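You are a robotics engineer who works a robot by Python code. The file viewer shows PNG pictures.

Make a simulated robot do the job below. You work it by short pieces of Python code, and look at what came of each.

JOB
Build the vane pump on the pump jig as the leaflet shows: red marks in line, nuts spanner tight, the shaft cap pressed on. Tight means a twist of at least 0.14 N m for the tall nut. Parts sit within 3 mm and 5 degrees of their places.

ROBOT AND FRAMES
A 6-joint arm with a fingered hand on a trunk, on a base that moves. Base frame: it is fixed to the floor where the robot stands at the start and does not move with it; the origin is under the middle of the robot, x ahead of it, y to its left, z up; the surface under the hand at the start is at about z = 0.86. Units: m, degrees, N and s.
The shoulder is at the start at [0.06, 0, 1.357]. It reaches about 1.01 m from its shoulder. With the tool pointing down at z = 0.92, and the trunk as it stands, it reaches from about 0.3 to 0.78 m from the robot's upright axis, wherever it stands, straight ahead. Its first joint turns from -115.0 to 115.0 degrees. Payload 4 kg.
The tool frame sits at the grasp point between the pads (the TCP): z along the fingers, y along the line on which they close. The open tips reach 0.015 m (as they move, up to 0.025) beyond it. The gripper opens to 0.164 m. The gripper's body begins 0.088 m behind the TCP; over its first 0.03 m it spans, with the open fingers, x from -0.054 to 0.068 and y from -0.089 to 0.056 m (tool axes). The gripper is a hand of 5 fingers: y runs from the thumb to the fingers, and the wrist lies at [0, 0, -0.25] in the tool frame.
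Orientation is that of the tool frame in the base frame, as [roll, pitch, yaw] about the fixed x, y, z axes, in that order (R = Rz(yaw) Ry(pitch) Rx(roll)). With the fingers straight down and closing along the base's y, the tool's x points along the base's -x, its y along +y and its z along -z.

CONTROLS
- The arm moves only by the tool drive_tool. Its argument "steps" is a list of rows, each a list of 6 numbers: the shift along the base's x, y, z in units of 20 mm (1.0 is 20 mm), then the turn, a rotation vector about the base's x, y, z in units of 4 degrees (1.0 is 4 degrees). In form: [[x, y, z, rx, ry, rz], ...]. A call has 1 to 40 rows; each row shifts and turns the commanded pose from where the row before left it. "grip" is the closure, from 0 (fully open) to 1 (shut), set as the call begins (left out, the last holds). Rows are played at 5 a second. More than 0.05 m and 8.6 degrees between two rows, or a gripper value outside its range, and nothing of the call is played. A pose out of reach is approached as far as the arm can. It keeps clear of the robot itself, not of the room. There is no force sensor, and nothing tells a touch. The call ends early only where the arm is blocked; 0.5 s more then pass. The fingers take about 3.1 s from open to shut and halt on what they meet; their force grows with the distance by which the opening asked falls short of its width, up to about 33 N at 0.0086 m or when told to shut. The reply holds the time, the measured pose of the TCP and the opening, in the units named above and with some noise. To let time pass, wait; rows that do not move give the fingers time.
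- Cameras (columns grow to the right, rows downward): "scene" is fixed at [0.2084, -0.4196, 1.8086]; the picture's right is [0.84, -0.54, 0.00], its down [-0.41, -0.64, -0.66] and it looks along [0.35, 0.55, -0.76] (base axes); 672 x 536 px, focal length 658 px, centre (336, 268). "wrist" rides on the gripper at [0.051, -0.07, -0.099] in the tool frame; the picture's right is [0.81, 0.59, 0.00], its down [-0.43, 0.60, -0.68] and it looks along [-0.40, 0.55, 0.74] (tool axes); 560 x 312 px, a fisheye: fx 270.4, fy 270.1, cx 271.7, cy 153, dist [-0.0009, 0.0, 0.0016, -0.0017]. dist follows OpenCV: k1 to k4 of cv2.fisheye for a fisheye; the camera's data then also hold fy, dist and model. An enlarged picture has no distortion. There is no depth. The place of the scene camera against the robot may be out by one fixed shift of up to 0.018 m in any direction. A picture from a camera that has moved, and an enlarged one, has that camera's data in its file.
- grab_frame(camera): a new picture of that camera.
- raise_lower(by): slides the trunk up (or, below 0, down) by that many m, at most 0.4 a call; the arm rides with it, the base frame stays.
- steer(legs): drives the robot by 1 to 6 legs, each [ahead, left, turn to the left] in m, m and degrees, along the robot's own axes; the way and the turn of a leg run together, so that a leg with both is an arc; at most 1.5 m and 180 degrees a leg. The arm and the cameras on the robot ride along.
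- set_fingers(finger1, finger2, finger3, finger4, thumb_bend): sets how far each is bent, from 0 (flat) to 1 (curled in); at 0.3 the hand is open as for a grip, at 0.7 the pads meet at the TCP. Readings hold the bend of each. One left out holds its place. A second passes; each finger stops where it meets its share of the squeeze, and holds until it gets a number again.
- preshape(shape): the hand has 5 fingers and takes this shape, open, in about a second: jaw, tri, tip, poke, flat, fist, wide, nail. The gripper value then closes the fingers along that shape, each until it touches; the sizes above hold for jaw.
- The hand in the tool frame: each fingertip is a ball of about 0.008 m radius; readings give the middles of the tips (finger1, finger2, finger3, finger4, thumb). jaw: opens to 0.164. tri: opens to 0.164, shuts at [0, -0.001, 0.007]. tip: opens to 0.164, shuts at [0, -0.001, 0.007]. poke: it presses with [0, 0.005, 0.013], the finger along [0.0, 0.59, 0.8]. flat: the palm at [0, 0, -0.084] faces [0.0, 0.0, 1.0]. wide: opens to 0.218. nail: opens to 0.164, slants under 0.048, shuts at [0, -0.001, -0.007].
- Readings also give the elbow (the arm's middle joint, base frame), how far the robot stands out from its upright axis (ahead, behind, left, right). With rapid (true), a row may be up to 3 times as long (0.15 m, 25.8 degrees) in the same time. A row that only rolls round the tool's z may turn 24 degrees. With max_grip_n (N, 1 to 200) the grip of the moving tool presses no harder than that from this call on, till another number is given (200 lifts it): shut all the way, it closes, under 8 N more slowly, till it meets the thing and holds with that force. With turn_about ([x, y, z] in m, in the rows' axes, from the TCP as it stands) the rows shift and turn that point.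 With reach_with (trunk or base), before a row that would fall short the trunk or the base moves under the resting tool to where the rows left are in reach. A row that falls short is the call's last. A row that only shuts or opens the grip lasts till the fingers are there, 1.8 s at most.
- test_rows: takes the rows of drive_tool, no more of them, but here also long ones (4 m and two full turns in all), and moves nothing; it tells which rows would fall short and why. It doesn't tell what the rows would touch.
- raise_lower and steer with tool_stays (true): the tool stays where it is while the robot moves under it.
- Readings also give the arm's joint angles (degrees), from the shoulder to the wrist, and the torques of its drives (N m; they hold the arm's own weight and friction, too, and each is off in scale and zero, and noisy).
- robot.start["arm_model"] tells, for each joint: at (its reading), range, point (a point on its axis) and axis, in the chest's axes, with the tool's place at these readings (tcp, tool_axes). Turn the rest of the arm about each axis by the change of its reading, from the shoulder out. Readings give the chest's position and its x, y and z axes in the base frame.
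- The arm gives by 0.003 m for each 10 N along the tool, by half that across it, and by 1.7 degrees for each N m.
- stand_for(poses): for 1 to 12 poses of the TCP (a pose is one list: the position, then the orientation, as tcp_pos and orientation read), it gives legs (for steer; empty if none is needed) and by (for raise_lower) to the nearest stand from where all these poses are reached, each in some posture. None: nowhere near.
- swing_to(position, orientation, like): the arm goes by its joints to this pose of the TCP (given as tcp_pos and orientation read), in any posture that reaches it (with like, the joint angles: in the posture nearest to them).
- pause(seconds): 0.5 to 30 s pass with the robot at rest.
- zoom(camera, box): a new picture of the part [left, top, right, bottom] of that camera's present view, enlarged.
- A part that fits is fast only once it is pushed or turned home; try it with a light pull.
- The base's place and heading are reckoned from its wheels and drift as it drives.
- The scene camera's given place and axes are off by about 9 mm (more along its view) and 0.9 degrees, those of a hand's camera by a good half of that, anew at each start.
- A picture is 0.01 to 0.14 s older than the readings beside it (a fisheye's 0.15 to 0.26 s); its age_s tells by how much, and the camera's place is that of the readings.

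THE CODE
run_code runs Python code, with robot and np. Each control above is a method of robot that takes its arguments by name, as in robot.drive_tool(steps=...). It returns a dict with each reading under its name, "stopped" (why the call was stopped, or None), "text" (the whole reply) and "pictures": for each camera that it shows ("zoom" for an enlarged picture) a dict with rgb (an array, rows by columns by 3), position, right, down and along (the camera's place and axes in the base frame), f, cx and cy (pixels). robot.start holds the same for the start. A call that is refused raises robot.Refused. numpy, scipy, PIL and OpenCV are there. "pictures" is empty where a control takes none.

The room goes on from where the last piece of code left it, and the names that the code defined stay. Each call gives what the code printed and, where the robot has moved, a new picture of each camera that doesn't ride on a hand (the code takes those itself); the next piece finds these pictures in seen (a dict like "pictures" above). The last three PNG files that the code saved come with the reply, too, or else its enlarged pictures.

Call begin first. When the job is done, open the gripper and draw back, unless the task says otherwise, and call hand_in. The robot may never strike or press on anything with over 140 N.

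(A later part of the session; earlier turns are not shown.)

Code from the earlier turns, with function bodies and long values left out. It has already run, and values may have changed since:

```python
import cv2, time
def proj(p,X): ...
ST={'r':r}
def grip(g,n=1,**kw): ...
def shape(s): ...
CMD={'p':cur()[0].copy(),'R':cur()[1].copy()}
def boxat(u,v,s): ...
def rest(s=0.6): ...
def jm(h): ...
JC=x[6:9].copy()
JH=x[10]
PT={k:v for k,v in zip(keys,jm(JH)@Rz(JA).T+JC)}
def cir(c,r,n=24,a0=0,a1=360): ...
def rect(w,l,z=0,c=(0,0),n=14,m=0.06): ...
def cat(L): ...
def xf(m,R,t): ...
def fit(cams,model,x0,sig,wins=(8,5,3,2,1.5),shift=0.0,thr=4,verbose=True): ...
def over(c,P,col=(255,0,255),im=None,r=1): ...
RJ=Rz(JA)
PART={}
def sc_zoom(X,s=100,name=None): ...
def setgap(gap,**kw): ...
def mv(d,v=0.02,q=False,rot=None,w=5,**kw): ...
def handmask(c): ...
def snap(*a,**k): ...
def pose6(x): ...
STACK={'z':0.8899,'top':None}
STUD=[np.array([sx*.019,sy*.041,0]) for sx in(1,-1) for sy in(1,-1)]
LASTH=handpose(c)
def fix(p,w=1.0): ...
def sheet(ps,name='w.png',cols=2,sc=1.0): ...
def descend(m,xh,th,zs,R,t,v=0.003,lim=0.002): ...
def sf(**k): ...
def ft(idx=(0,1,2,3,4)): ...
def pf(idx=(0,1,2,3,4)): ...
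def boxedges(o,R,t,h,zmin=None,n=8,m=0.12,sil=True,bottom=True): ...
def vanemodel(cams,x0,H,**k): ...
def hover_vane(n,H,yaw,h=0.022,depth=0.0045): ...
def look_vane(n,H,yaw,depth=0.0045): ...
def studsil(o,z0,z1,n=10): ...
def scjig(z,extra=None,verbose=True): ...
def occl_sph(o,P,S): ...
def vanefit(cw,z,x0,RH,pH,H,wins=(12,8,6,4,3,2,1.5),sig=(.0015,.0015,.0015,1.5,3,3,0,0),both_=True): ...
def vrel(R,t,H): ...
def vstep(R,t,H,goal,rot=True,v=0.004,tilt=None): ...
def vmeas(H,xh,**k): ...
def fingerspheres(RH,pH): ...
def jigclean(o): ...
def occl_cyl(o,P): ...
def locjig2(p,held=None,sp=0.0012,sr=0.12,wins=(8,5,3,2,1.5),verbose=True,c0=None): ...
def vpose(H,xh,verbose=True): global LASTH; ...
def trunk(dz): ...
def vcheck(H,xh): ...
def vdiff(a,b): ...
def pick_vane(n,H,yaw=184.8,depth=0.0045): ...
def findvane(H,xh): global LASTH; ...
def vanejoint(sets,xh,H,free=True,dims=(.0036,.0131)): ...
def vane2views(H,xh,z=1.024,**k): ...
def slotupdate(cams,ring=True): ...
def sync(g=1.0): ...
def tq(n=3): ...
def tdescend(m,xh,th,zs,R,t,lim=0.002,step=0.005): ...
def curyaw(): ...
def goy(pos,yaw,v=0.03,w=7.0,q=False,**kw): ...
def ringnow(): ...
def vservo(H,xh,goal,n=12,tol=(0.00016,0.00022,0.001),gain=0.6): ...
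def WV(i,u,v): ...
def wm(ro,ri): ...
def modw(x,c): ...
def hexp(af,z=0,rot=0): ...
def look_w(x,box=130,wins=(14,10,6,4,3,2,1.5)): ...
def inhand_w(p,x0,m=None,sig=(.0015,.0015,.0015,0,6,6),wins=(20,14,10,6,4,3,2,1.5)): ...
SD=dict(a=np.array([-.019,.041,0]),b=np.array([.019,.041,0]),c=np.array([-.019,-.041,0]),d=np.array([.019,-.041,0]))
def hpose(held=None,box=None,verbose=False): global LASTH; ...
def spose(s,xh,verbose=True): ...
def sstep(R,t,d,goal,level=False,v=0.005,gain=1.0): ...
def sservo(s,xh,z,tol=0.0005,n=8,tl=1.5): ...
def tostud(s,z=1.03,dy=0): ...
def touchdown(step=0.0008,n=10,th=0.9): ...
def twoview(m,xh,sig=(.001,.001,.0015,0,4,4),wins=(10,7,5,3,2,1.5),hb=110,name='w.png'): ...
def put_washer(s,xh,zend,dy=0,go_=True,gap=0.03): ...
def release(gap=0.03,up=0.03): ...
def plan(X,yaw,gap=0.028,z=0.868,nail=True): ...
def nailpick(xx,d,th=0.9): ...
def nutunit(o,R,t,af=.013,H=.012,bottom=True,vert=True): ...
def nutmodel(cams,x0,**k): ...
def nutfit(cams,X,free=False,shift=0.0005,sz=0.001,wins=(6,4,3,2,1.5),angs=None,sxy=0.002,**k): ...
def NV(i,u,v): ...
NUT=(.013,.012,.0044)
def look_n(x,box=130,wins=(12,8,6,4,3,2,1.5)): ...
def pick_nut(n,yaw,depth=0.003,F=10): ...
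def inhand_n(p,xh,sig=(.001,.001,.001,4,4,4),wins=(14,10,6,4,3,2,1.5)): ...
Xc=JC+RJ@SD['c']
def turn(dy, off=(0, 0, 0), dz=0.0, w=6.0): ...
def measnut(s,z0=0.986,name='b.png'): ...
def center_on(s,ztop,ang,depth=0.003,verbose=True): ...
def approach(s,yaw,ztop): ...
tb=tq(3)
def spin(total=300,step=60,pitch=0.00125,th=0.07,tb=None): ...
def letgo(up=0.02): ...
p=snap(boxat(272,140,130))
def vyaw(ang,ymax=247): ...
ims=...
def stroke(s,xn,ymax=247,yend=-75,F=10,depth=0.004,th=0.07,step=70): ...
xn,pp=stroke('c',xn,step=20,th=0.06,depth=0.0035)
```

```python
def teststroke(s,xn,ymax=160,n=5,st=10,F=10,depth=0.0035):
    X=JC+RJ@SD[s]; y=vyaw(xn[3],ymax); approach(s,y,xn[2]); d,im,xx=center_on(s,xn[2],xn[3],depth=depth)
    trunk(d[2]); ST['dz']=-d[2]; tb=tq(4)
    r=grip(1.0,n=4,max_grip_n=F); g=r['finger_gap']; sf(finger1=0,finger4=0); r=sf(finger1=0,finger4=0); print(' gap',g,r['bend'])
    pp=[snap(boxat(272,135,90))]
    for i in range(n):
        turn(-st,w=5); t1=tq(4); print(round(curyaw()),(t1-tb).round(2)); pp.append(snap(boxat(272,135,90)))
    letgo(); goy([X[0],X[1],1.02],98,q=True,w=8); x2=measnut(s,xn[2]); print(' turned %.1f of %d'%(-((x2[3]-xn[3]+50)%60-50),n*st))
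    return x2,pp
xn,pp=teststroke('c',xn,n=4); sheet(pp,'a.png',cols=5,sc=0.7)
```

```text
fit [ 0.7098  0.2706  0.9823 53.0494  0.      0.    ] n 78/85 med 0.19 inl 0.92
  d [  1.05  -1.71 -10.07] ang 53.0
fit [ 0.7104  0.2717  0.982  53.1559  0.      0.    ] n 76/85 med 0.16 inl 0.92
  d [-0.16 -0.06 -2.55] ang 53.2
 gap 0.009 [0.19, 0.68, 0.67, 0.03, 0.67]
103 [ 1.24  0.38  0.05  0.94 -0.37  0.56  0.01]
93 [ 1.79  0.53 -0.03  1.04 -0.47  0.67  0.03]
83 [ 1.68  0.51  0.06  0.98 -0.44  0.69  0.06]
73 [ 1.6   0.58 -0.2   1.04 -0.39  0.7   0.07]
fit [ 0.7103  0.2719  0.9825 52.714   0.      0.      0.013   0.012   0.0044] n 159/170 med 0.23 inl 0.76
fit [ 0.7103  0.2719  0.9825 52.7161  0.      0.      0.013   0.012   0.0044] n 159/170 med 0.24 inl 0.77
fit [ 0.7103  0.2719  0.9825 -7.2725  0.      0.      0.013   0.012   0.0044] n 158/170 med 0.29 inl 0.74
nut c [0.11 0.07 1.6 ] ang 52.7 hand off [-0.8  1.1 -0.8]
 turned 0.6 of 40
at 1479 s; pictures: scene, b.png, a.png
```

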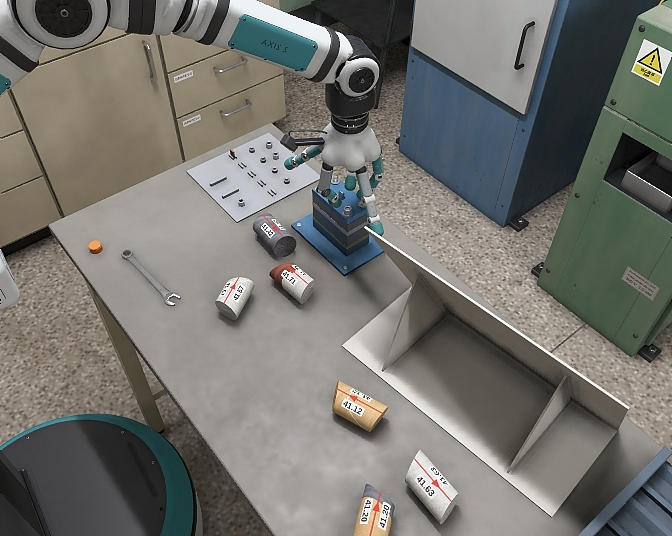

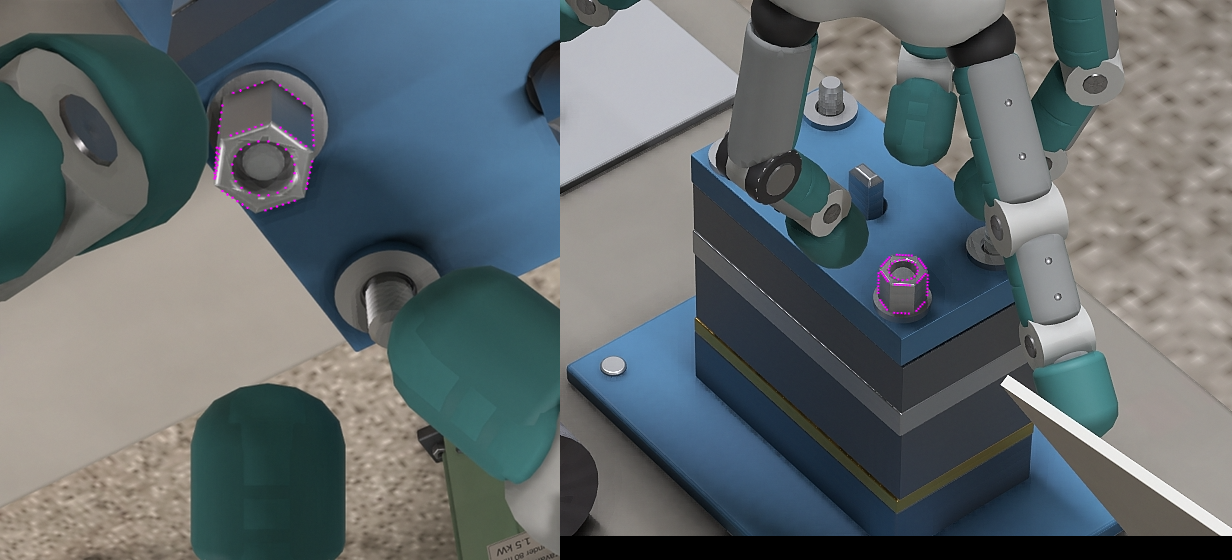

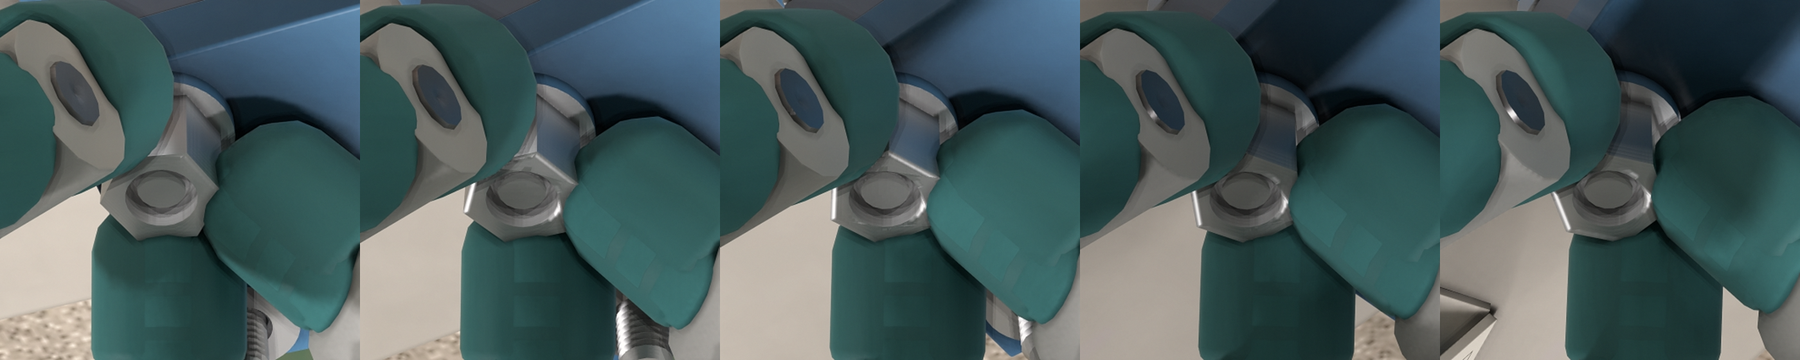

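```python
NS={'c':xn.copy()}
mv([0,0,0.03],q=True)
goy([0.70,0.50,1.05],60,q=True); setgap(0.05)
goy([0.725,0.60,0.935],40,q=True); rest()
c1=fix(snap(boxat(272,130,220)))
goy([0.735,0.60,0.935],130,q=True); rest()
c2=fix(snap(boxat(272,130,220)))
ims=[c1['rgb'],c2['rgb']]; PP=[[],[]]
for n in ['n3','n4']:
    x,inf,mod=nutfit([c1,c2],np.r_[PT[n][:2],0.8765],wins=(10,8,6,4,3,2,1.5),shift=0.0007); PART[n]=x; print(n,x[:4])
    for k in range(2): PP[k].append((inf['cams'][k],mod(x,[c1,c2][k])[0]))
sheet([over(PP[k][0][0],np.vstack([a[1] for a in PP[k]]),r=0.5) for k in range(2)],'b.png')
```

```text
fit [ 0.7399  0.5899  0.8769 33.1363  0.      0.      0.013   0.012   0.0044] n 159/165 med 0.21 inl 0.82
n3 [ 0.7399  0.5899  0.8769 33.1363]
fit [0.7469 0.631  0.8766 9.8075 0.     0.     0.013  0.012  0.0044] n 144/170 med 0.20 inl 0.83
n4 [0.7469 0.631  0.8766 9.8075]
at 1489 s; pictures: scene, b.png
```

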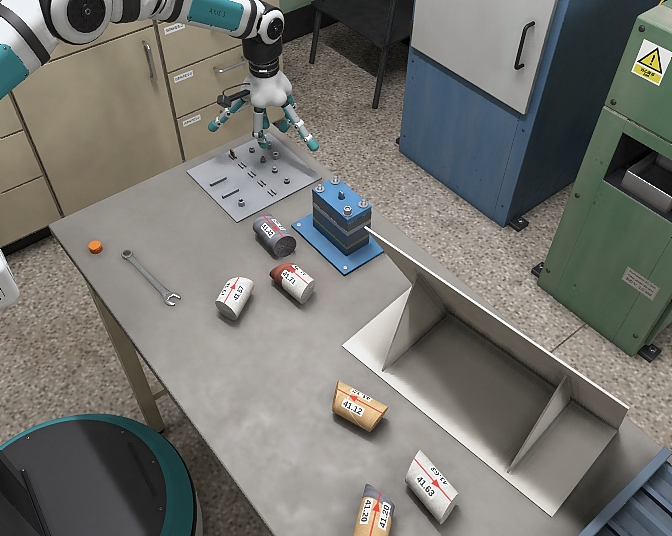

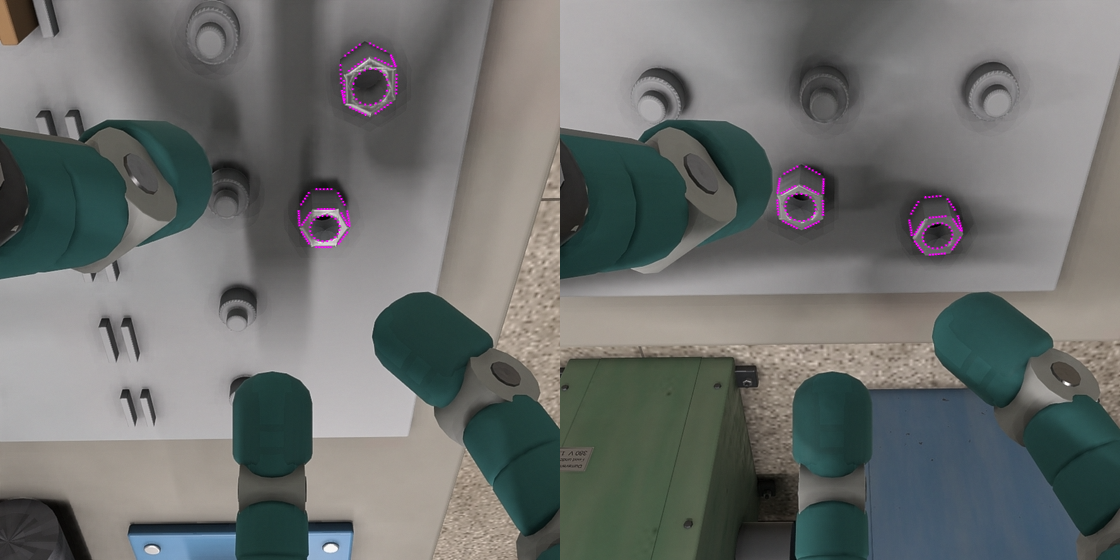

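```python
im,xx=pick_nut('n3',33.1,depth=0.003,F=10)
mv([0,0,0.03],v=0.01,q=True); rest()
p=snap(boxat(272,140,130)); xh,im2=inhand_n(p,np.array([0,0,-0.0035,xx[3]+90-33.1,0,0]),sig=(.0015,.0015,.001,4,4,4))
sheet([im,im2],'b.png')
```

```text
fit [ 0.7406  0.5908  0.8772 33.1515  0.      0.    ] n 23/85 med 0.25 inl 0.74
[  0.0881   1.2755 -22.0319]
fit [ 0.7407  0.5897  0.8775 33.9356  0.      0.    ] n 75/85 med 0.11 inl 0.99
[ 1.5667 -1.188  -1.3859]
0.0092
bend [0.18, 0.68, 0.67, 0.18, 0.68] [ 99.6 -33.1  -0.5] [8.5 9.9 6.6] [-6.7 10.8  7.8] [-98.2 -31.5  -0.1] [  0.4 -11.6   7.4]
nut in hand [ 0.3  -0.71 -3.45] [93.8 -2.1 -4.1] n 30/85 med 0.13 inl 0.90 [0.12 0.09 0.19]
at 1504 s; pictures: scene, b.png
```

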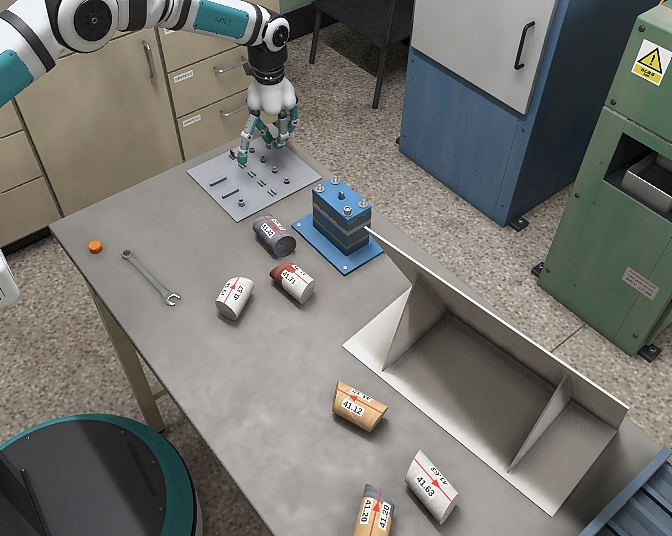

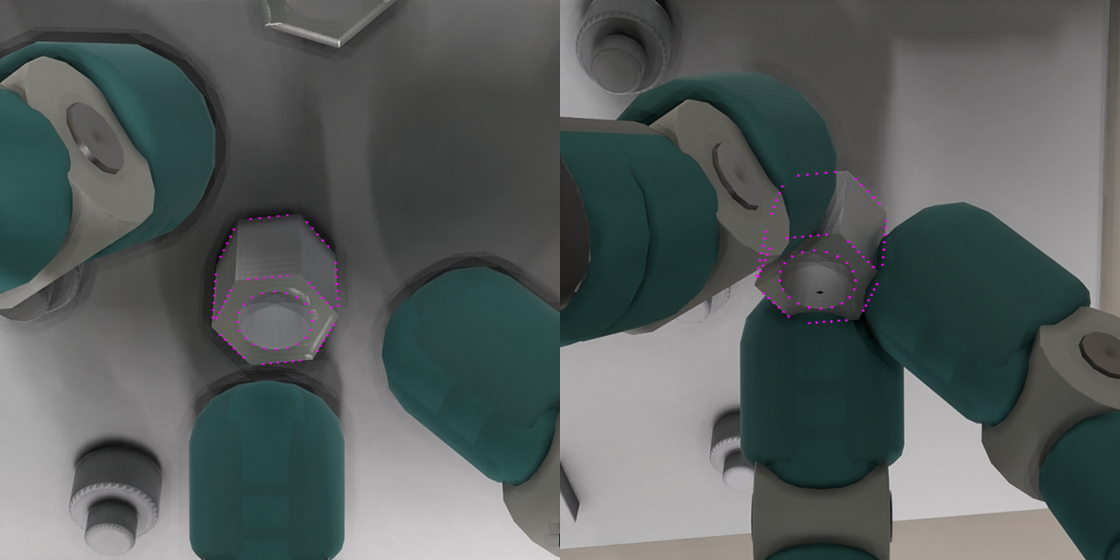

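```python
def jigmodel():
    z=STACK['z']-JC[2]
    L=[cir(X,0.0041,20) for X in jm(JH)[:4]]+rect(.1192,.168,0.8679-JC[2],(0.0001,-0.0005),n=20,m=0.08)
    for s in 'abcd':
        if s not in NS: L.append(cir(SD[s],0.0031,20))
    if STACK.get('shaft',True): L+=rect(.0025,.0073,0.0015,n=4,m=0.15)
    if STACK['top'] is None: L+=rect(.0564,.1046,z,n=14)
    return xf(cat(L),RJ,JC)
print(STUD,SD,STACK)
mv([0,0,1.03-CMD['p'][2]],q=True)
Xa=JC+RJ@SD['a']
goy([Xa[0],Xa[1],1.03],98,q=True); goy([Xa[0],Xa[1],1.012],98,v=0.01,q=True)
sf(finger1=0,finger4=0); sf(finger1=0,finger4=0)
def twoview_n(xh,sig=(.001,.001,.001,4,3,3),wins=(10,7,5,3,2,1.5),name='b.png'):
    RH,pH=hpose(); pz=snap(boxat(272,140,110)); c=ST['cj']; cw=dict(pz,position=c['position'],right=c['right'],down=c['down'],along=c['along'])
    z=sc_zoom(pH+RH@xh[:3],90); z['hand']=cv2.erode(handmask(z),np.ones((5,5)))
    R0,t0=pose6(xh); U={id(c_['rgb']):nutunit(c_['position'],RH@R0,pH+RH@t0) for c_ in (cw,z)}
    def mod(x,c):
        P,Tn=U[id(c['rgb'])]; return xf(xf(cat([(P*[NUT[0],NUT[0],NUT[1]],Tn),cir((0,0,0),NUT[2],20)]),*pose6(x)),RH,pH)
    x,inf=fit([cw,z],mod,xh,sig,wins=wins,thr=3,shift=0.0004,verbose=False); print('two views',(x[:3]*1000).round(2),x[3:].round(1),'n %d/%d med %.2f inl %.2f'%(inf['n'],inf['tot'],inf['med'],inf['inl']),(inf['sd'][:3]*1000).round(2),inf['sd'][3:].round(1))
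    cw2,z2=inf['cams']; u,v=proj(z2,pH+RH@x[:3]); s,k=112,5; u0=int(u-s/2); v0=int(v-s/2+15); im=cv2.resize(z['rgb'][v0:v0+s,u0:u0+s],None,fx=k,fy=k,interpolation=cv2.INTER_CUBIC); im=(255*(im/255.)**0.7).astype(np.uint8)
    sheet([over(cw2,mod(x,cw)[0],r=0.7),over(dict(z2,rgb=im,f=z['f']*k,cx=(z['cx']-u0+0.5)*k-0.5,cy=(z['cy']-v0+0.5)*k-0.5),mod(x,z)[0],r=0.8)],name=name); return x
xh=twoview_n(xh)
```

```text
[array([0.019, 0.041, 0.   ]), array([ 0.019, -0.041,  0.   ]), array([-0.019,  0.041,  0.   ]), array([-0.019, -0.041,  0.   ])] {'a': array([-0.019,  0.041,  0.   ]), 'b': array([0.019, 0.041, 0.   ]), 'c': array([-0.019, -0.041,  0.   ]), 'd': array([ 0.019, -0.041,  0.   ])} {'z': 0.9685, 'top': 'brass'}
two views [ 1.66 -0.63 -3.23] [98.2  2.1 -4.5] n 77/170 med 0.18 inl 0.83 [0.31 0.31 0.33] [0.4 0.3 0.1]
at 1512 s; pictures: scene, b.png
```

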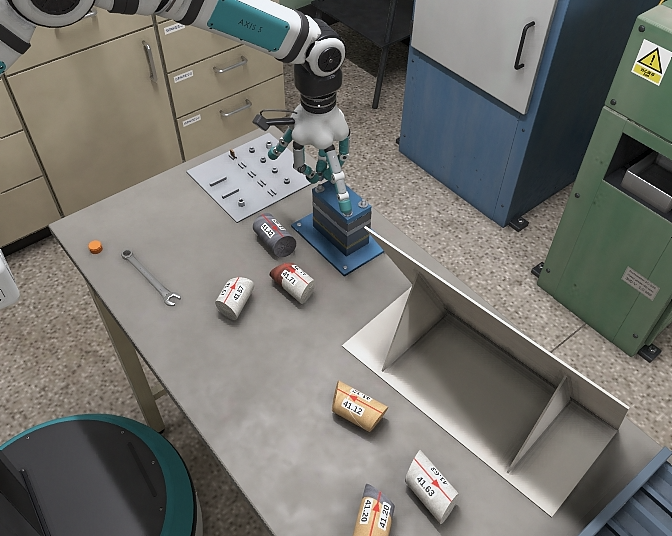

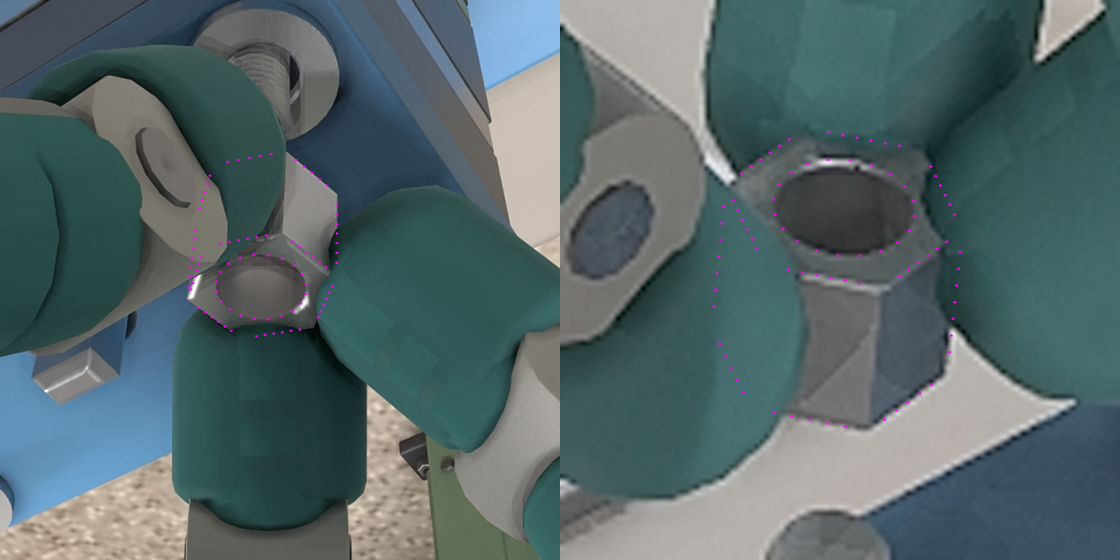

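```python
def npose(s,xh):
    x=twoview_n(xh); RH,pH=LASTH; R0,t0=pose6(x); R=RH@R0; t=pH+RH@t0-R[:,2]*NUT[1]
    d=RJ.T@(t-JC)-SD[s]; n=RJ.T@R[:,2]; a=np.degrees([-n[1],n[0]]); print('  bottom at',s,(d*1000).round(2),'tilt',a.round(1)); return x,R,t,d,a
def nservo(s,xh,z,n=6,tol=0.0005,tl=1.5):
    for i in range(n):
        xh,R,t,d,a=npose(s,xh)
        if np.hypot(*d[:2])<tol and abs(d[2]-z)<0.0012 and np.hypot(*a)<tl: break
        if i<n-1: sstep(R,t,d,[0,0,z],level=np.hypot(*a)>=tl,gain=1.0 if np.linalg.norm(d-[0,0,z])>0.002 else 0.75)
    return xh,R,t,d,a
xh,R,t,d,a=nservo('a',xh,0.006,n=2)
xh,R,t,d,a=nservo('a',xh,0.003,n=6)
```

```text
two views [ 1.78 -0.59 -3.23] [97.9  2.3 -4.5] n 77/170 med 0.16 inl 0.81 [0.31 0.31 0.33] [0.4 0.3 0.1]
  bottom at a [ 1.13  1.21 14.08] tilt [3.8 3.3]
two views [ 1.65 -0.61 -3.25] [97.9  2.3 -4.5] n 78/170 med 0.17 inl 0.81 [0.3  0.31 0.33] [0.4 0.2 0.1]
  bottom at a [-0.74  0.47  6.47] tilt [ 0.4 -0.2]
two views [ 1.61 -0.61 -3.22] [98.   2.2 -4.5] n 77/170 med 0.15 inl 0.82 [0.3  0.31 0.33] [0.4 0.2 0.1]
  bottom at a [-0.74  0.47  6.5 ] tilt [ 0.3 -0.3]
two views [ 1.58 -0.66 -3.35] [98.   2.2 -4.6] n 75/170 med 0.23 inl 0.83 [0.3  0.31 0.33] [0.4 0.2 0.1]
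  bottom at a [0.75 0.13 3.06] tilt [ 0.4 -0.2]
two views [ 1.64 -0.68 -3.37] [98.1  2.2 -4.5] n 75/170 med 0.18 inl 0.81 [0.3  0.31 0.33] [0.4 0.2 0.1]
  bottom at a [0.77 0.06 3.04] tilt [ 0.4 -0.2]
two views [ 1.68 -0.69 -3.37] [97.9  2.2 -4.6] n 76/170 med 0.17 inl 0.82 [0.3  0.31 0.33] [0.4 0.2 0.1]
  bottom at a [-0.4   0.34  2.87] tilt [ 0.4 -0.3]
two views [ 1.63 -0.66 -3.33] [98.   2.2 -4.5] n 76/170 med 0.17 inl 0.80 [0.3  0.31 0.33] [0.4 0.2 0.1]
  bottom at a [-0.36  0.25  2.93] tilt [ 0.4 -0.3]
at 1518 s; pictures: scene, b.png
```

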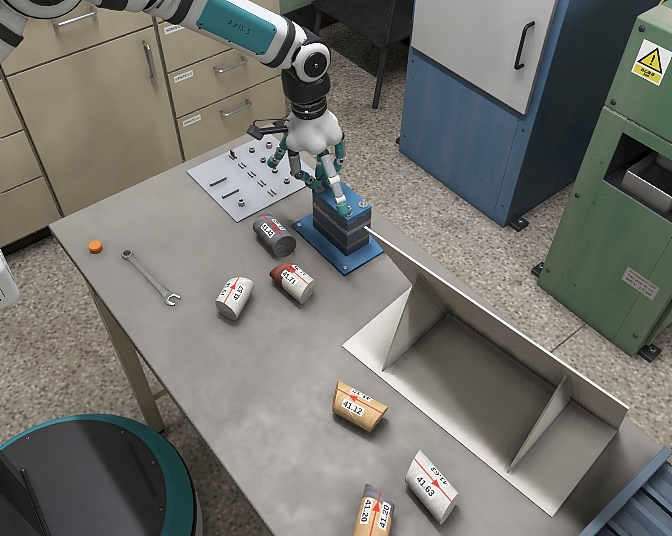

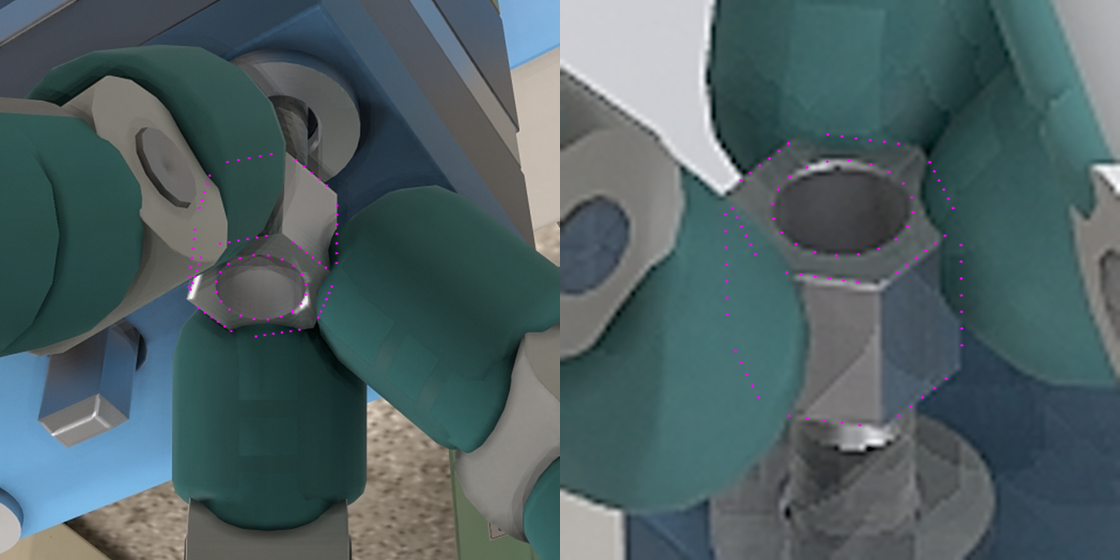

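```python
def lower_nut(total,th=1.0):
    tb=tq(3); ST['dz']=0
    while ST['dz']<total:
        st=0.0015 if ST['dz']<total-0.0045 else 0.0008
        trunk(-st); ST['dz']+=st; t1=tq(2); print('  dz %.1f'%(ST['dz']*1000),(t1-tb).round(2))
        if t1[1]-tb[1]>th: break
    return tb
tb=lower_nut(d[2]+0.0075)
xh2,R,t,d,a=npose('a',xh)
```

```text
dz 1.5 [-0.13 -0.19 -0.08  0.12  0.01  0.    0.03]
  dz 3.0 [-0.11 -0.09 -0.04 -0.03  0.   -0.03  0.03]
  dz 4.5 [-0.1  -0.09  0.06 -0.01  0.01  0.02  0.01]
  dz 6.0 [-0.01  0.06 -0.01 -0.05  0.   -0.01  0.  ]
  dz 6.8 [-0.13 -0.25  0.04  0.24  0.03  0.09 -0.01]
  dz 7.6 [-0.16 -0.91  0.06 -1.03 -0.01 -0.23  0.02]
  dz 8.4 [-0.51 -0.25 -0.05  0.25  0.16  0.09  0.01]
  dz 9.2 [-0.85  1.39  0.02  1.11  0.23  0.29  0.03]
two views [ 1.92 -1.14 -3.08] [98.   2.9 -4.3] n 76/170 med 0.19 inl 0.88 [0.3  0.31 0.33] [0.4 0.3 0.1]
  bottom at a [ 0.12  0.22 -5.67] tilt [-0.1  0.3]
at 1533 s; pictures: scene, b.png
```

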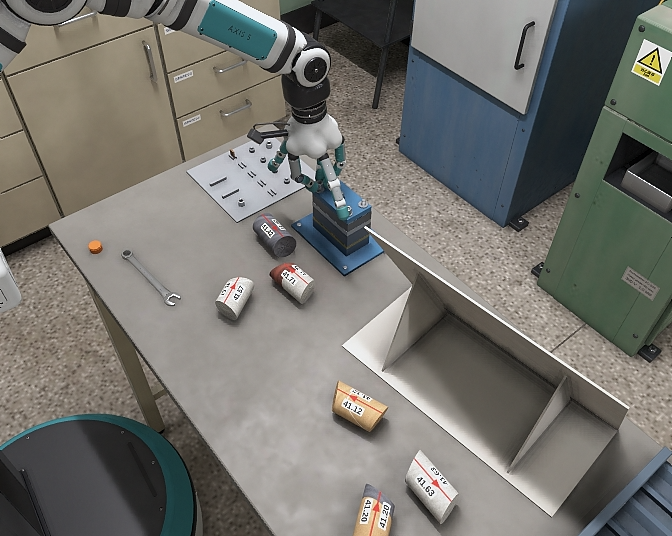

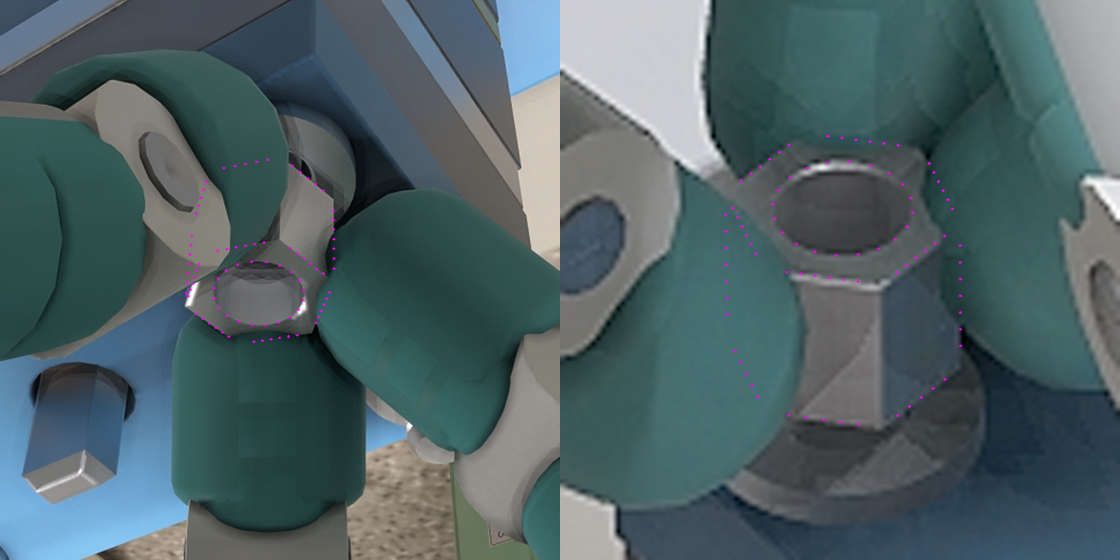

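```python
def first_turn(s,xh2,tb,total=168):
    R0,t0=pose6(xh2); off=t0-R0[:,2]*0.005; X=JC+RJ@SD[s]
    for i in range(3):
        turn(-total/3,off=off,dz=-0.00125*total/3/360); t1=tq(2); print('  yaw',round(curyaw()),(t1-tb).round(2))
    letgo(); NS[s]=None; goy([X[0],X[1],1.02],98,q=True,w=8); return measnut(s,0.9865)
xn=first_turn('a',xh2,tb)
xn,pp=stroke('a',xn,ymax=232); sheet(pp,'a.png',cols=2,sc=0.7)
```

```text
yaw 42 [-0.37 -0.33  0.02  0.8   0.23  0.52  0.03]
  yaw -14 [-0.73 -0.92  0.03  0.52  0.26  0.51  0.02]
  yaw -70 [-0.99 -0.85  0.06  0.45  0.4   0.7   0.05]
fit [0.7034 0.3537 0.9866 5.3125 0.     0.     0.013  0.012  0.0044] n 147/165 med 0.21 inl 0.86
fit [0.7034 0.3537 0.9866 5.3129 0.     0.     0.013  0.012  0.0044] n 147/165 med 0.21 inl 0.86
fit [0.7034 0.3537 0.9866 5.3133 0.     0.     0.013  0.012  0.0044] n 147/165 med 0.21 inl 0.86
nut a [0.14 0.16 5.69] ang 5.3 hand off [ 0.4  0.5 -0.3]
fit [0.7027 0.354  0.9859 5.3047 0.     0.    ] n 31/85 med 0.26 inl 0.84
  d [ 0.08 -0.2  -9.13] ang 5.3
fit [0.7039 0.3528 0.9865 5.7426 0.     0.    ] n 78/85 med 0.10 inl 0.99
  d [ 0.08 -2.94 -3.17] ang 5.7
fit [0.702  0.353  0.9866 5.7439 0.     0.    ] n 77/85 med 0.12 inl 0.97
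  d [ 0.62  0.04 -3.27] ang 5.7
 gap 0.0085 [0.19, 0.68, 0.68, 0.09, 0.68]
  turned 70 yaw 115 [0.7026, 0.3562, 0.9884] [ 2.01 -1.96  0.01 -1.   -0.57  0.01  0.04] J7 -29.9
  turned 140 yaw 45 [0.7036, 0.3547, 0.9886] [ 1.19 -1.6   0.04 -0.06 -0.29  0.64  0.02] J7 40.4
  turned 210 yaw -25 [0.7046, 0.3546, 0.9879] [ 0.23 -0.69  0.12  1.06  0.01  1.06  0.04] J7 110.5
  turned 260.31253181793016 yaw -75 [0.7043, 0.3538, 0.9893] [-0.97 -1.44  0.08  0.16  0.31  0.65  0.  ] J7 160.9
fit [0.7033 0.3536 0.9857 1.1785 0.     0.     0.013  0.012  0.0044] n 140/165 med 0.18 inl 0.88
fit [0.7033 0.3536 0.9857 1.1793 0.     0.     0.013  0.012  0.0044] n 140/165 med 0.17 inl 0.89
fit [0.7033 0.3536 0.9857 1.1785 0.     0.     0.013  0.012  0.0044] n 140/165 med 0.18 inl 0.88
nut a [0.1  0.05 4.78] ang 1.2 hand off [ 0.3  1.1 -0.6]
 STROKE 260 sank 0.92 lag 16.2
at 1594 s; pictures: scene, b.png, a.png
```

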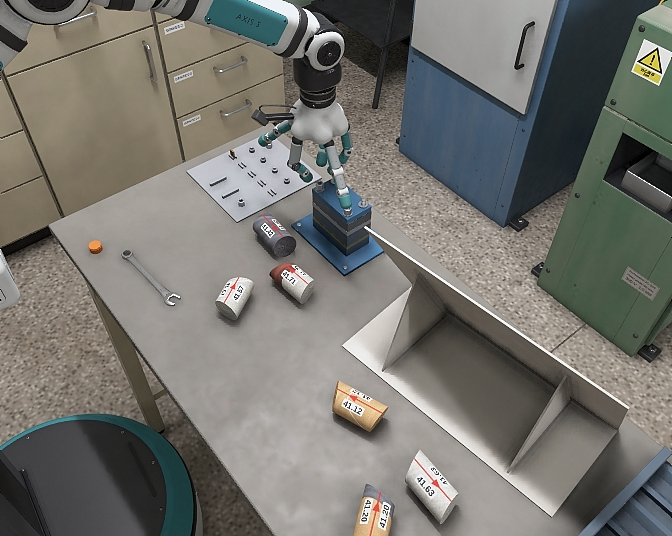

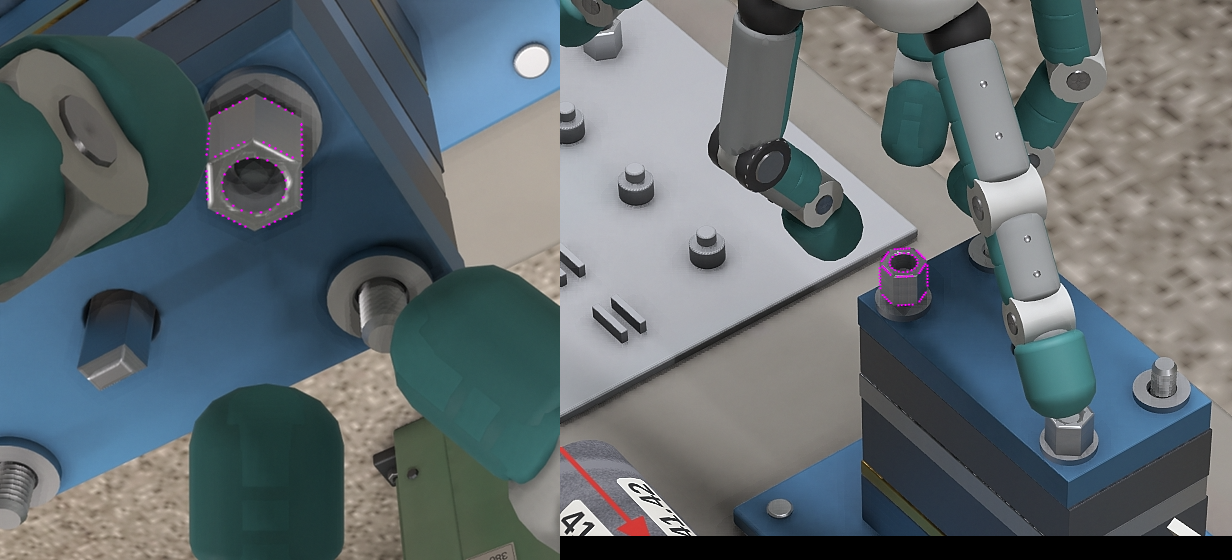

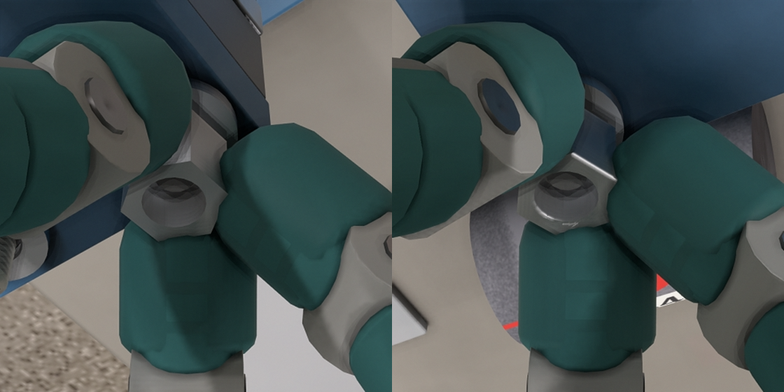

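```python
import io,contextlib
def quiet(f,*a,keys=('STROKE','nut ','STOPPED','turned ',' gap'),**k):
    b=io.StringIO()
    try:
        with contextlib.redirect_stdout(b): r=f(*a,**k)
    except Exception:
        print(b.getvalue()); raise
    for l in b.getvalue().splitlines():
        if any(q in l for q in keys): print(l)
    return r
def rundown(s,xn,ymax):
    for k in range(5):
        rem=(xn[2]-JC[2]-0.0016)/0.00125*360
        y=vyaw(xn[3],ymax); tot=y+75
        if rem<tot-16+60: break
        xn,pp=quiet(stroke,s,xn,ymax=ymax,th=0.09,keys=('STROKE','nut ','STOPPED',' gap'))
    print('remaining deg',round(rem)); return xn
xn=rundown('a',xn,244)
```

```text
gap 0.0093 [0.0, 0.68, 0.67, 0.09, 0.67]
nut a [0.04 0.14 3.9 ] ang 0.1 hand off [-0.6  1.  -0.6]
 STROKE 316 sank 0.88 lag 15.1
 gap 0.0107 [0.18, 0.68, 0.68, 0.06, 0.67]
nut a [0.24 0.25 2.74] ang 3.6 hand off [-0.1  2.1 -1.1]
 STROKE 315 sank 1.16 lag 18.6
remaining deg 329
at 1680 s; pictures: scene, b.png
```

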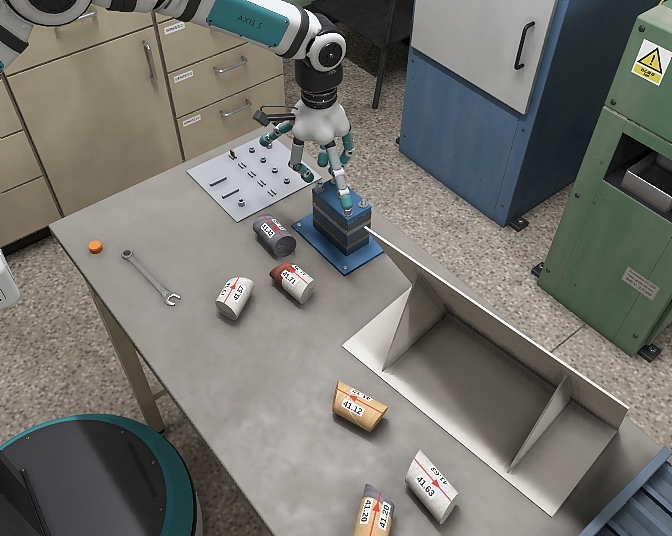

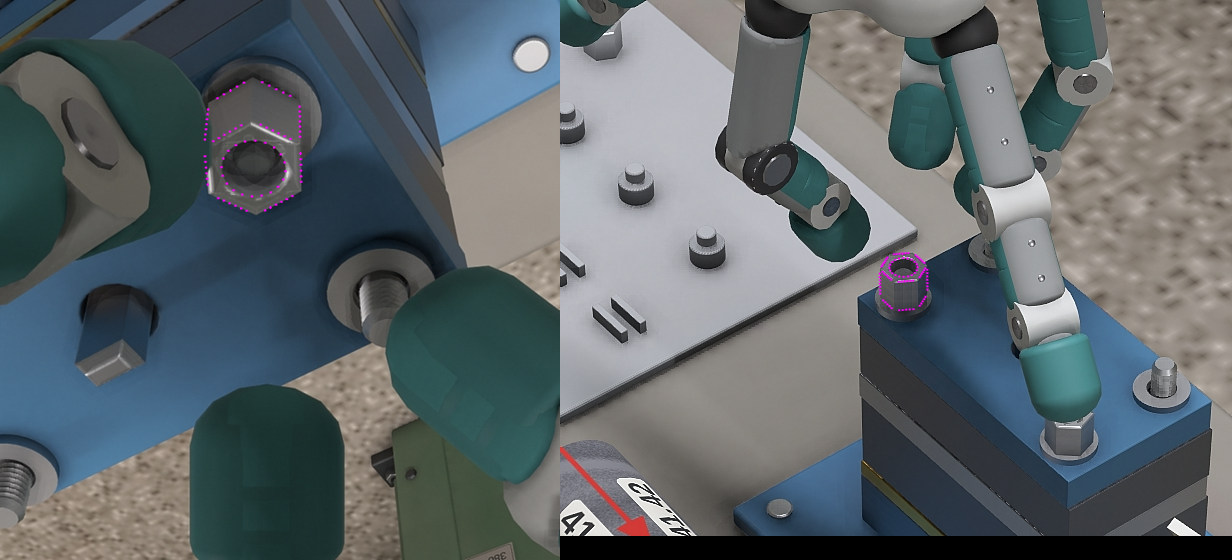

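```python
xn,pp=quiet(stroke,'a',xn,ymax=244,th=0.09,step=40,depth=0.0035)
xn,pp=quiet(teststroke,'a',xn,n=4,keys=('turned','nut ',' gap','] ['[:0]+' [ ',' [-'))
sheet(pp,'a.png',cols=5,sc=0.7)
```

```text
gap 0.0086 [0.02, 0.68, 0.68, 0.1, 0.68]
  turned 40 yaw 204 [0.7033, 0.3544, 0.9869] [ 0.28 -0.03  0.02 -0.39 -0.12 -0.35 -0.07] J7 -118.3
  turned 80 yaw 164 [0.7032, 0.3544, 0.9868] [ 1.14 -0.08  0.16 -0.48 -0.31 -0.27 -0.04] J7 -78.3
  turned 120 yaw 124 [0.7021, 0.355, 0.9858] [ 1.3   0.24  0.07  1.1  -0.4   0.55 -0.02] J7 -37.8
  turned 160 yaw 84 [0.7025, 0.3552, 0.9859] [ 1.83 -0.9   0.11 -0.04 -0.5   0.21 -0.01] J7 1.8
  turned 200 yaw 44 [0.7039, 0.3544, 0.9873] [ 1.56 -1.13 -0.03  0.65 -0.39  0.65 -0.01] J7 42.1
  turned 240 yaw 4 [0.7044, 0.3542, 0.9868] [ 1.55  0.44  0.13  1.09 -0.34  0.56  0.  ] J7 82.2
  turned 280 yaw -36 [0.703, 0.3544, 0.9871] [ 1.18 -0.96  0.17  0.58 -0.31  0.73 -0.01] J7 122.1
  turned 318.605332474388 yaw -75 [0.7028, 0.3542, 0.987] [-0.63 -1.15  0.13 -0.13  0.19  0.43 -0.01] J7 160.6
nut a [0.15 0.15 1.61] ang 3.4 hand off [0.1 1.2 0.3]
 STROKE 319 sank 1.14 lag 18.4
  d [-0.59 -0.63 -9.21] ang 3.2
  d [ 0.55 -0.54 -3.32] ang 3.2
  d [ 0.57 -0.54 -3.32] ang 3.2
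 gap 0.01 [0.11, 0.68, 0.68, 0.11, 0.67]
113 [ 1.04 -1.24 -0.12 -0.06 -0.28  0.75  0.02]
103 [ 0.42 -0.43  0.09 -0.84 -0.14 -0.14  0.02]
93 [ 0.98 -1.21 -0.02  0.01 -0.3   0.8   0.03]
83 [ 1.72 -1.29  0.   -0.71 -0.49  0.35  0.03]
fit [ 0.7034  0.3537  0.9823 39.0464  0.      0.      0.013   0.012   0.0044] n 143/170 med 0.17 inl 0.85
fit [ 0.7034  0.3537  0.9823 39.0483  0.      0.      0.013   0.012   0.0044] n 143/170 med 0.17 inl 0.85
fit [ 0.7034  0.3537  0.9823 39.0484  0.      0.      0.013   0.012   0.0044] n 143/170 med 0.17 inl 0.85
nut a [0.19 0.12 1.41] ang 39.0 hand off [-0.3  1.4 -0.7]
 turned 24.3 of 40
at 1758 s; pictures: scene, b.png, a.png
```

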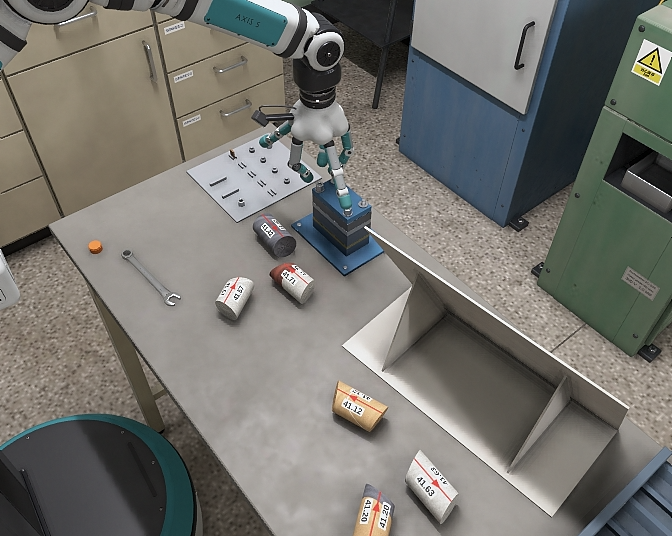

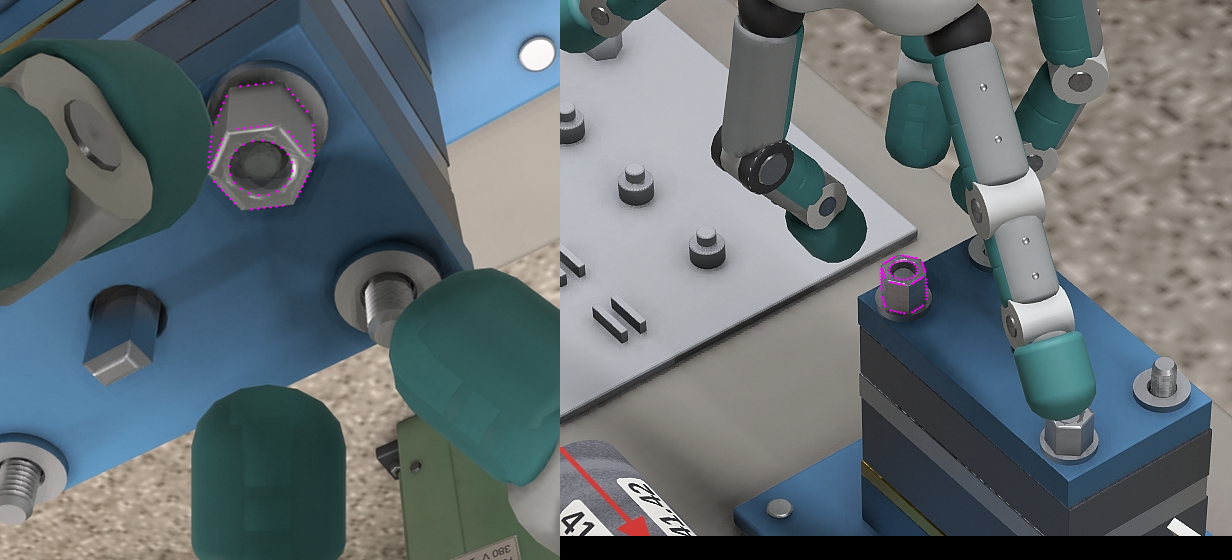

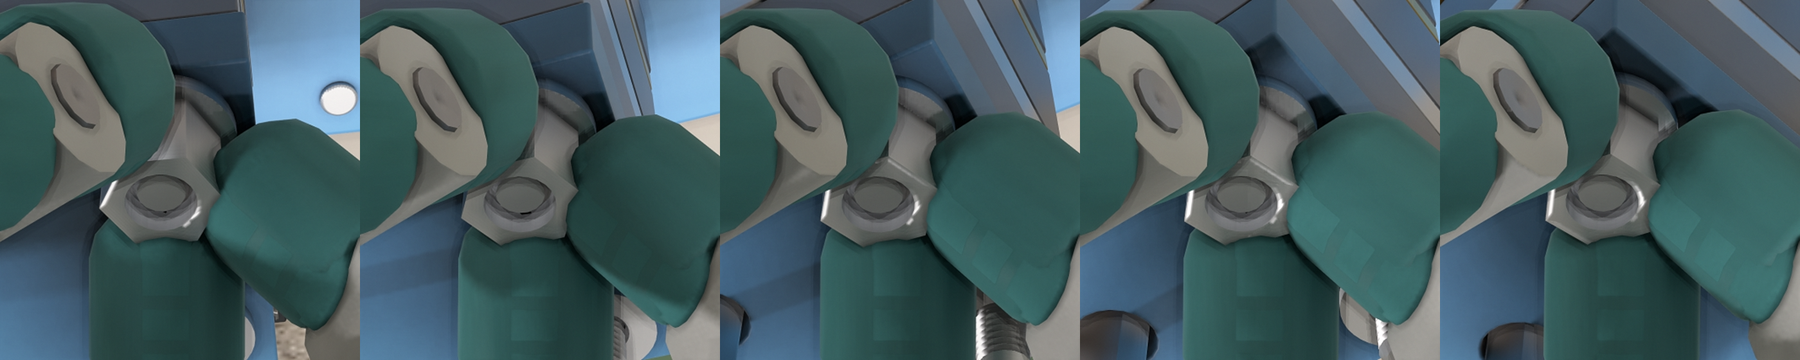

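```python
def seat(s,xn,ymax=160,N=6):
    for k in range(N):
        a0=xn[3]; xn,pp=quiet(teststroke,s,xn,ymax=ymax,n=3,st=22,keys=('nut ',))
        tn=-((xn[3]-a0+56)%60-56); print('   followed %.1f'%tn)
        if tn<38: break
    return xn,pp
xn,pp=seat('a',xn); sheet(pp,'a.png',cols=4,sc=0.7)
```

```text
nut a [0.2  0.09 1.23] ang 56.1 hand off [ 0.5  1.  -0.2]
   followed 43.0
nut a [0.33 0.15 1.24] ang 34.2 hand off [-0.2  1.  -1.1]
   followed 21.9
at 1820 s; pictures: scene, b.png, a.png
```

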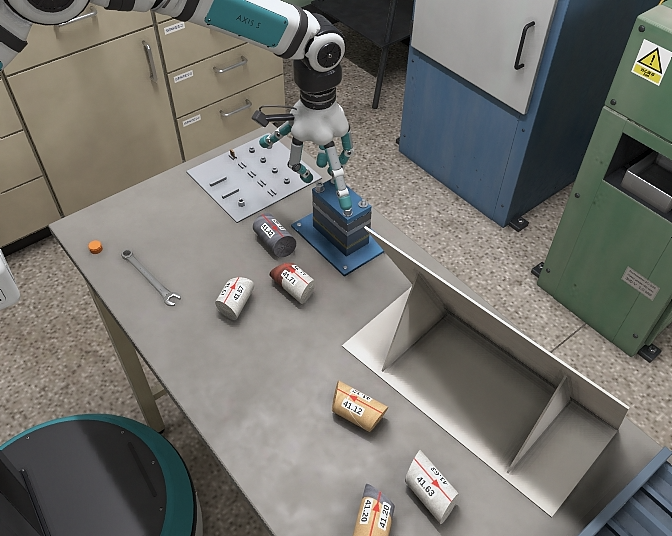

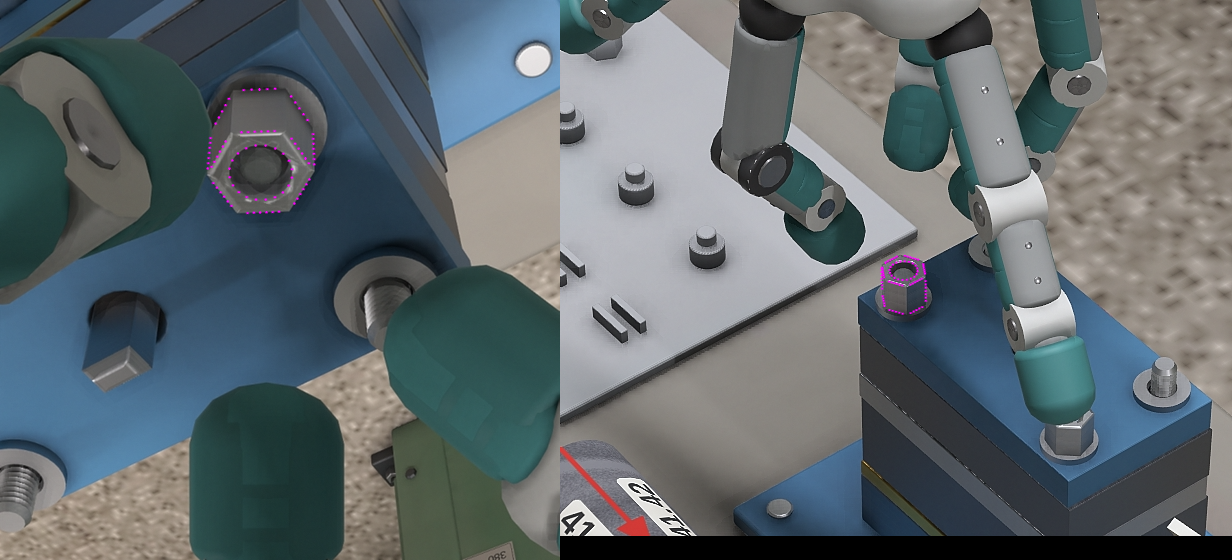

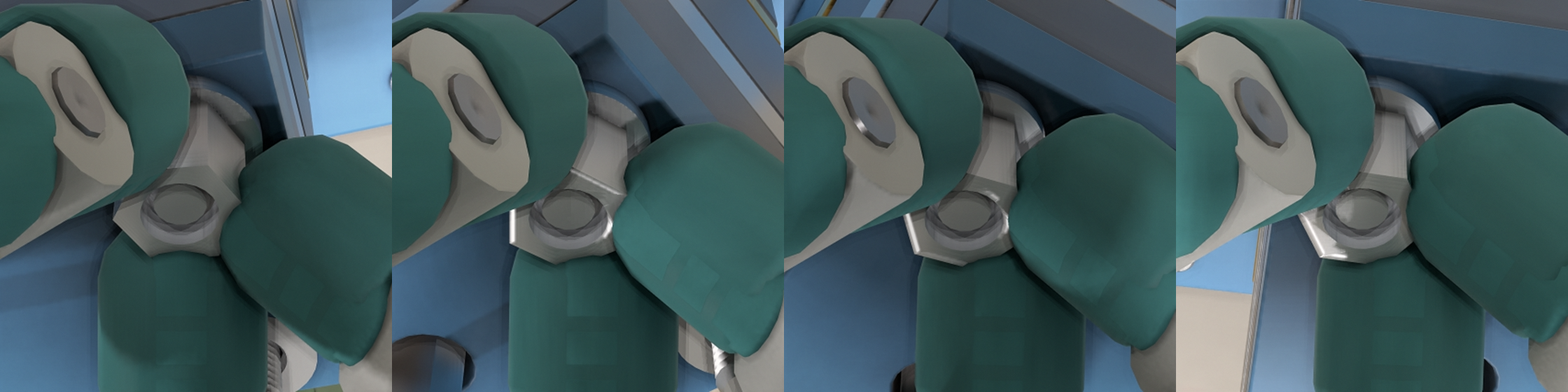

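```python
NS['a']=xn.copy()
mv([0,0,0.03],q=True); goy([0.73,0.52,1.04],150,q=True)
im,xx=pick_nut('n4',189.8,depth=0.003,F=10)
mv([0,0,0.03],v=0.01,q=True); rest()
p=snap(boxat(272,140,130)); xh,im2=inhand_n(p,np.array([0,0,-0.0035,(xx[3]+90-189.8-60)%60+60,0,0]),sig=(.0015,.0015,.001,4,4,4))
sheet([im,im2],'b.png')
```

```text
fit [0.7459 0.6319 0.8773 9.6047 0.     0.    ] n 59/85 med 0.17 inl 0.92
[ -0.6955  -2.5123 -20.8082]
fit [0.7469 0.6325 0.8772 9.5291 0.     0.    ] n 31/85 med 0.14 inl 0.81
[ 0.0076  2.936  -2.978 ]
0.0085
bend [0.18, 0.68, 0.67, 0.21, 0.68] [ 99.6 -32.3   0.3] [ 7.6 10.6  6.1] [-6.5 10.6  7.1] [-95.9 -31.1   1. ] [ -0.2 -12.2   6.5]
nut in hand [ 0.18 -0.35 -3.19] [91.4 -0.2 -3. ] n 29/85 med 0.10 inl 0.93 [0.12 0.1  0.2 ]
at 1838 s; pictures: scene, b.png
```

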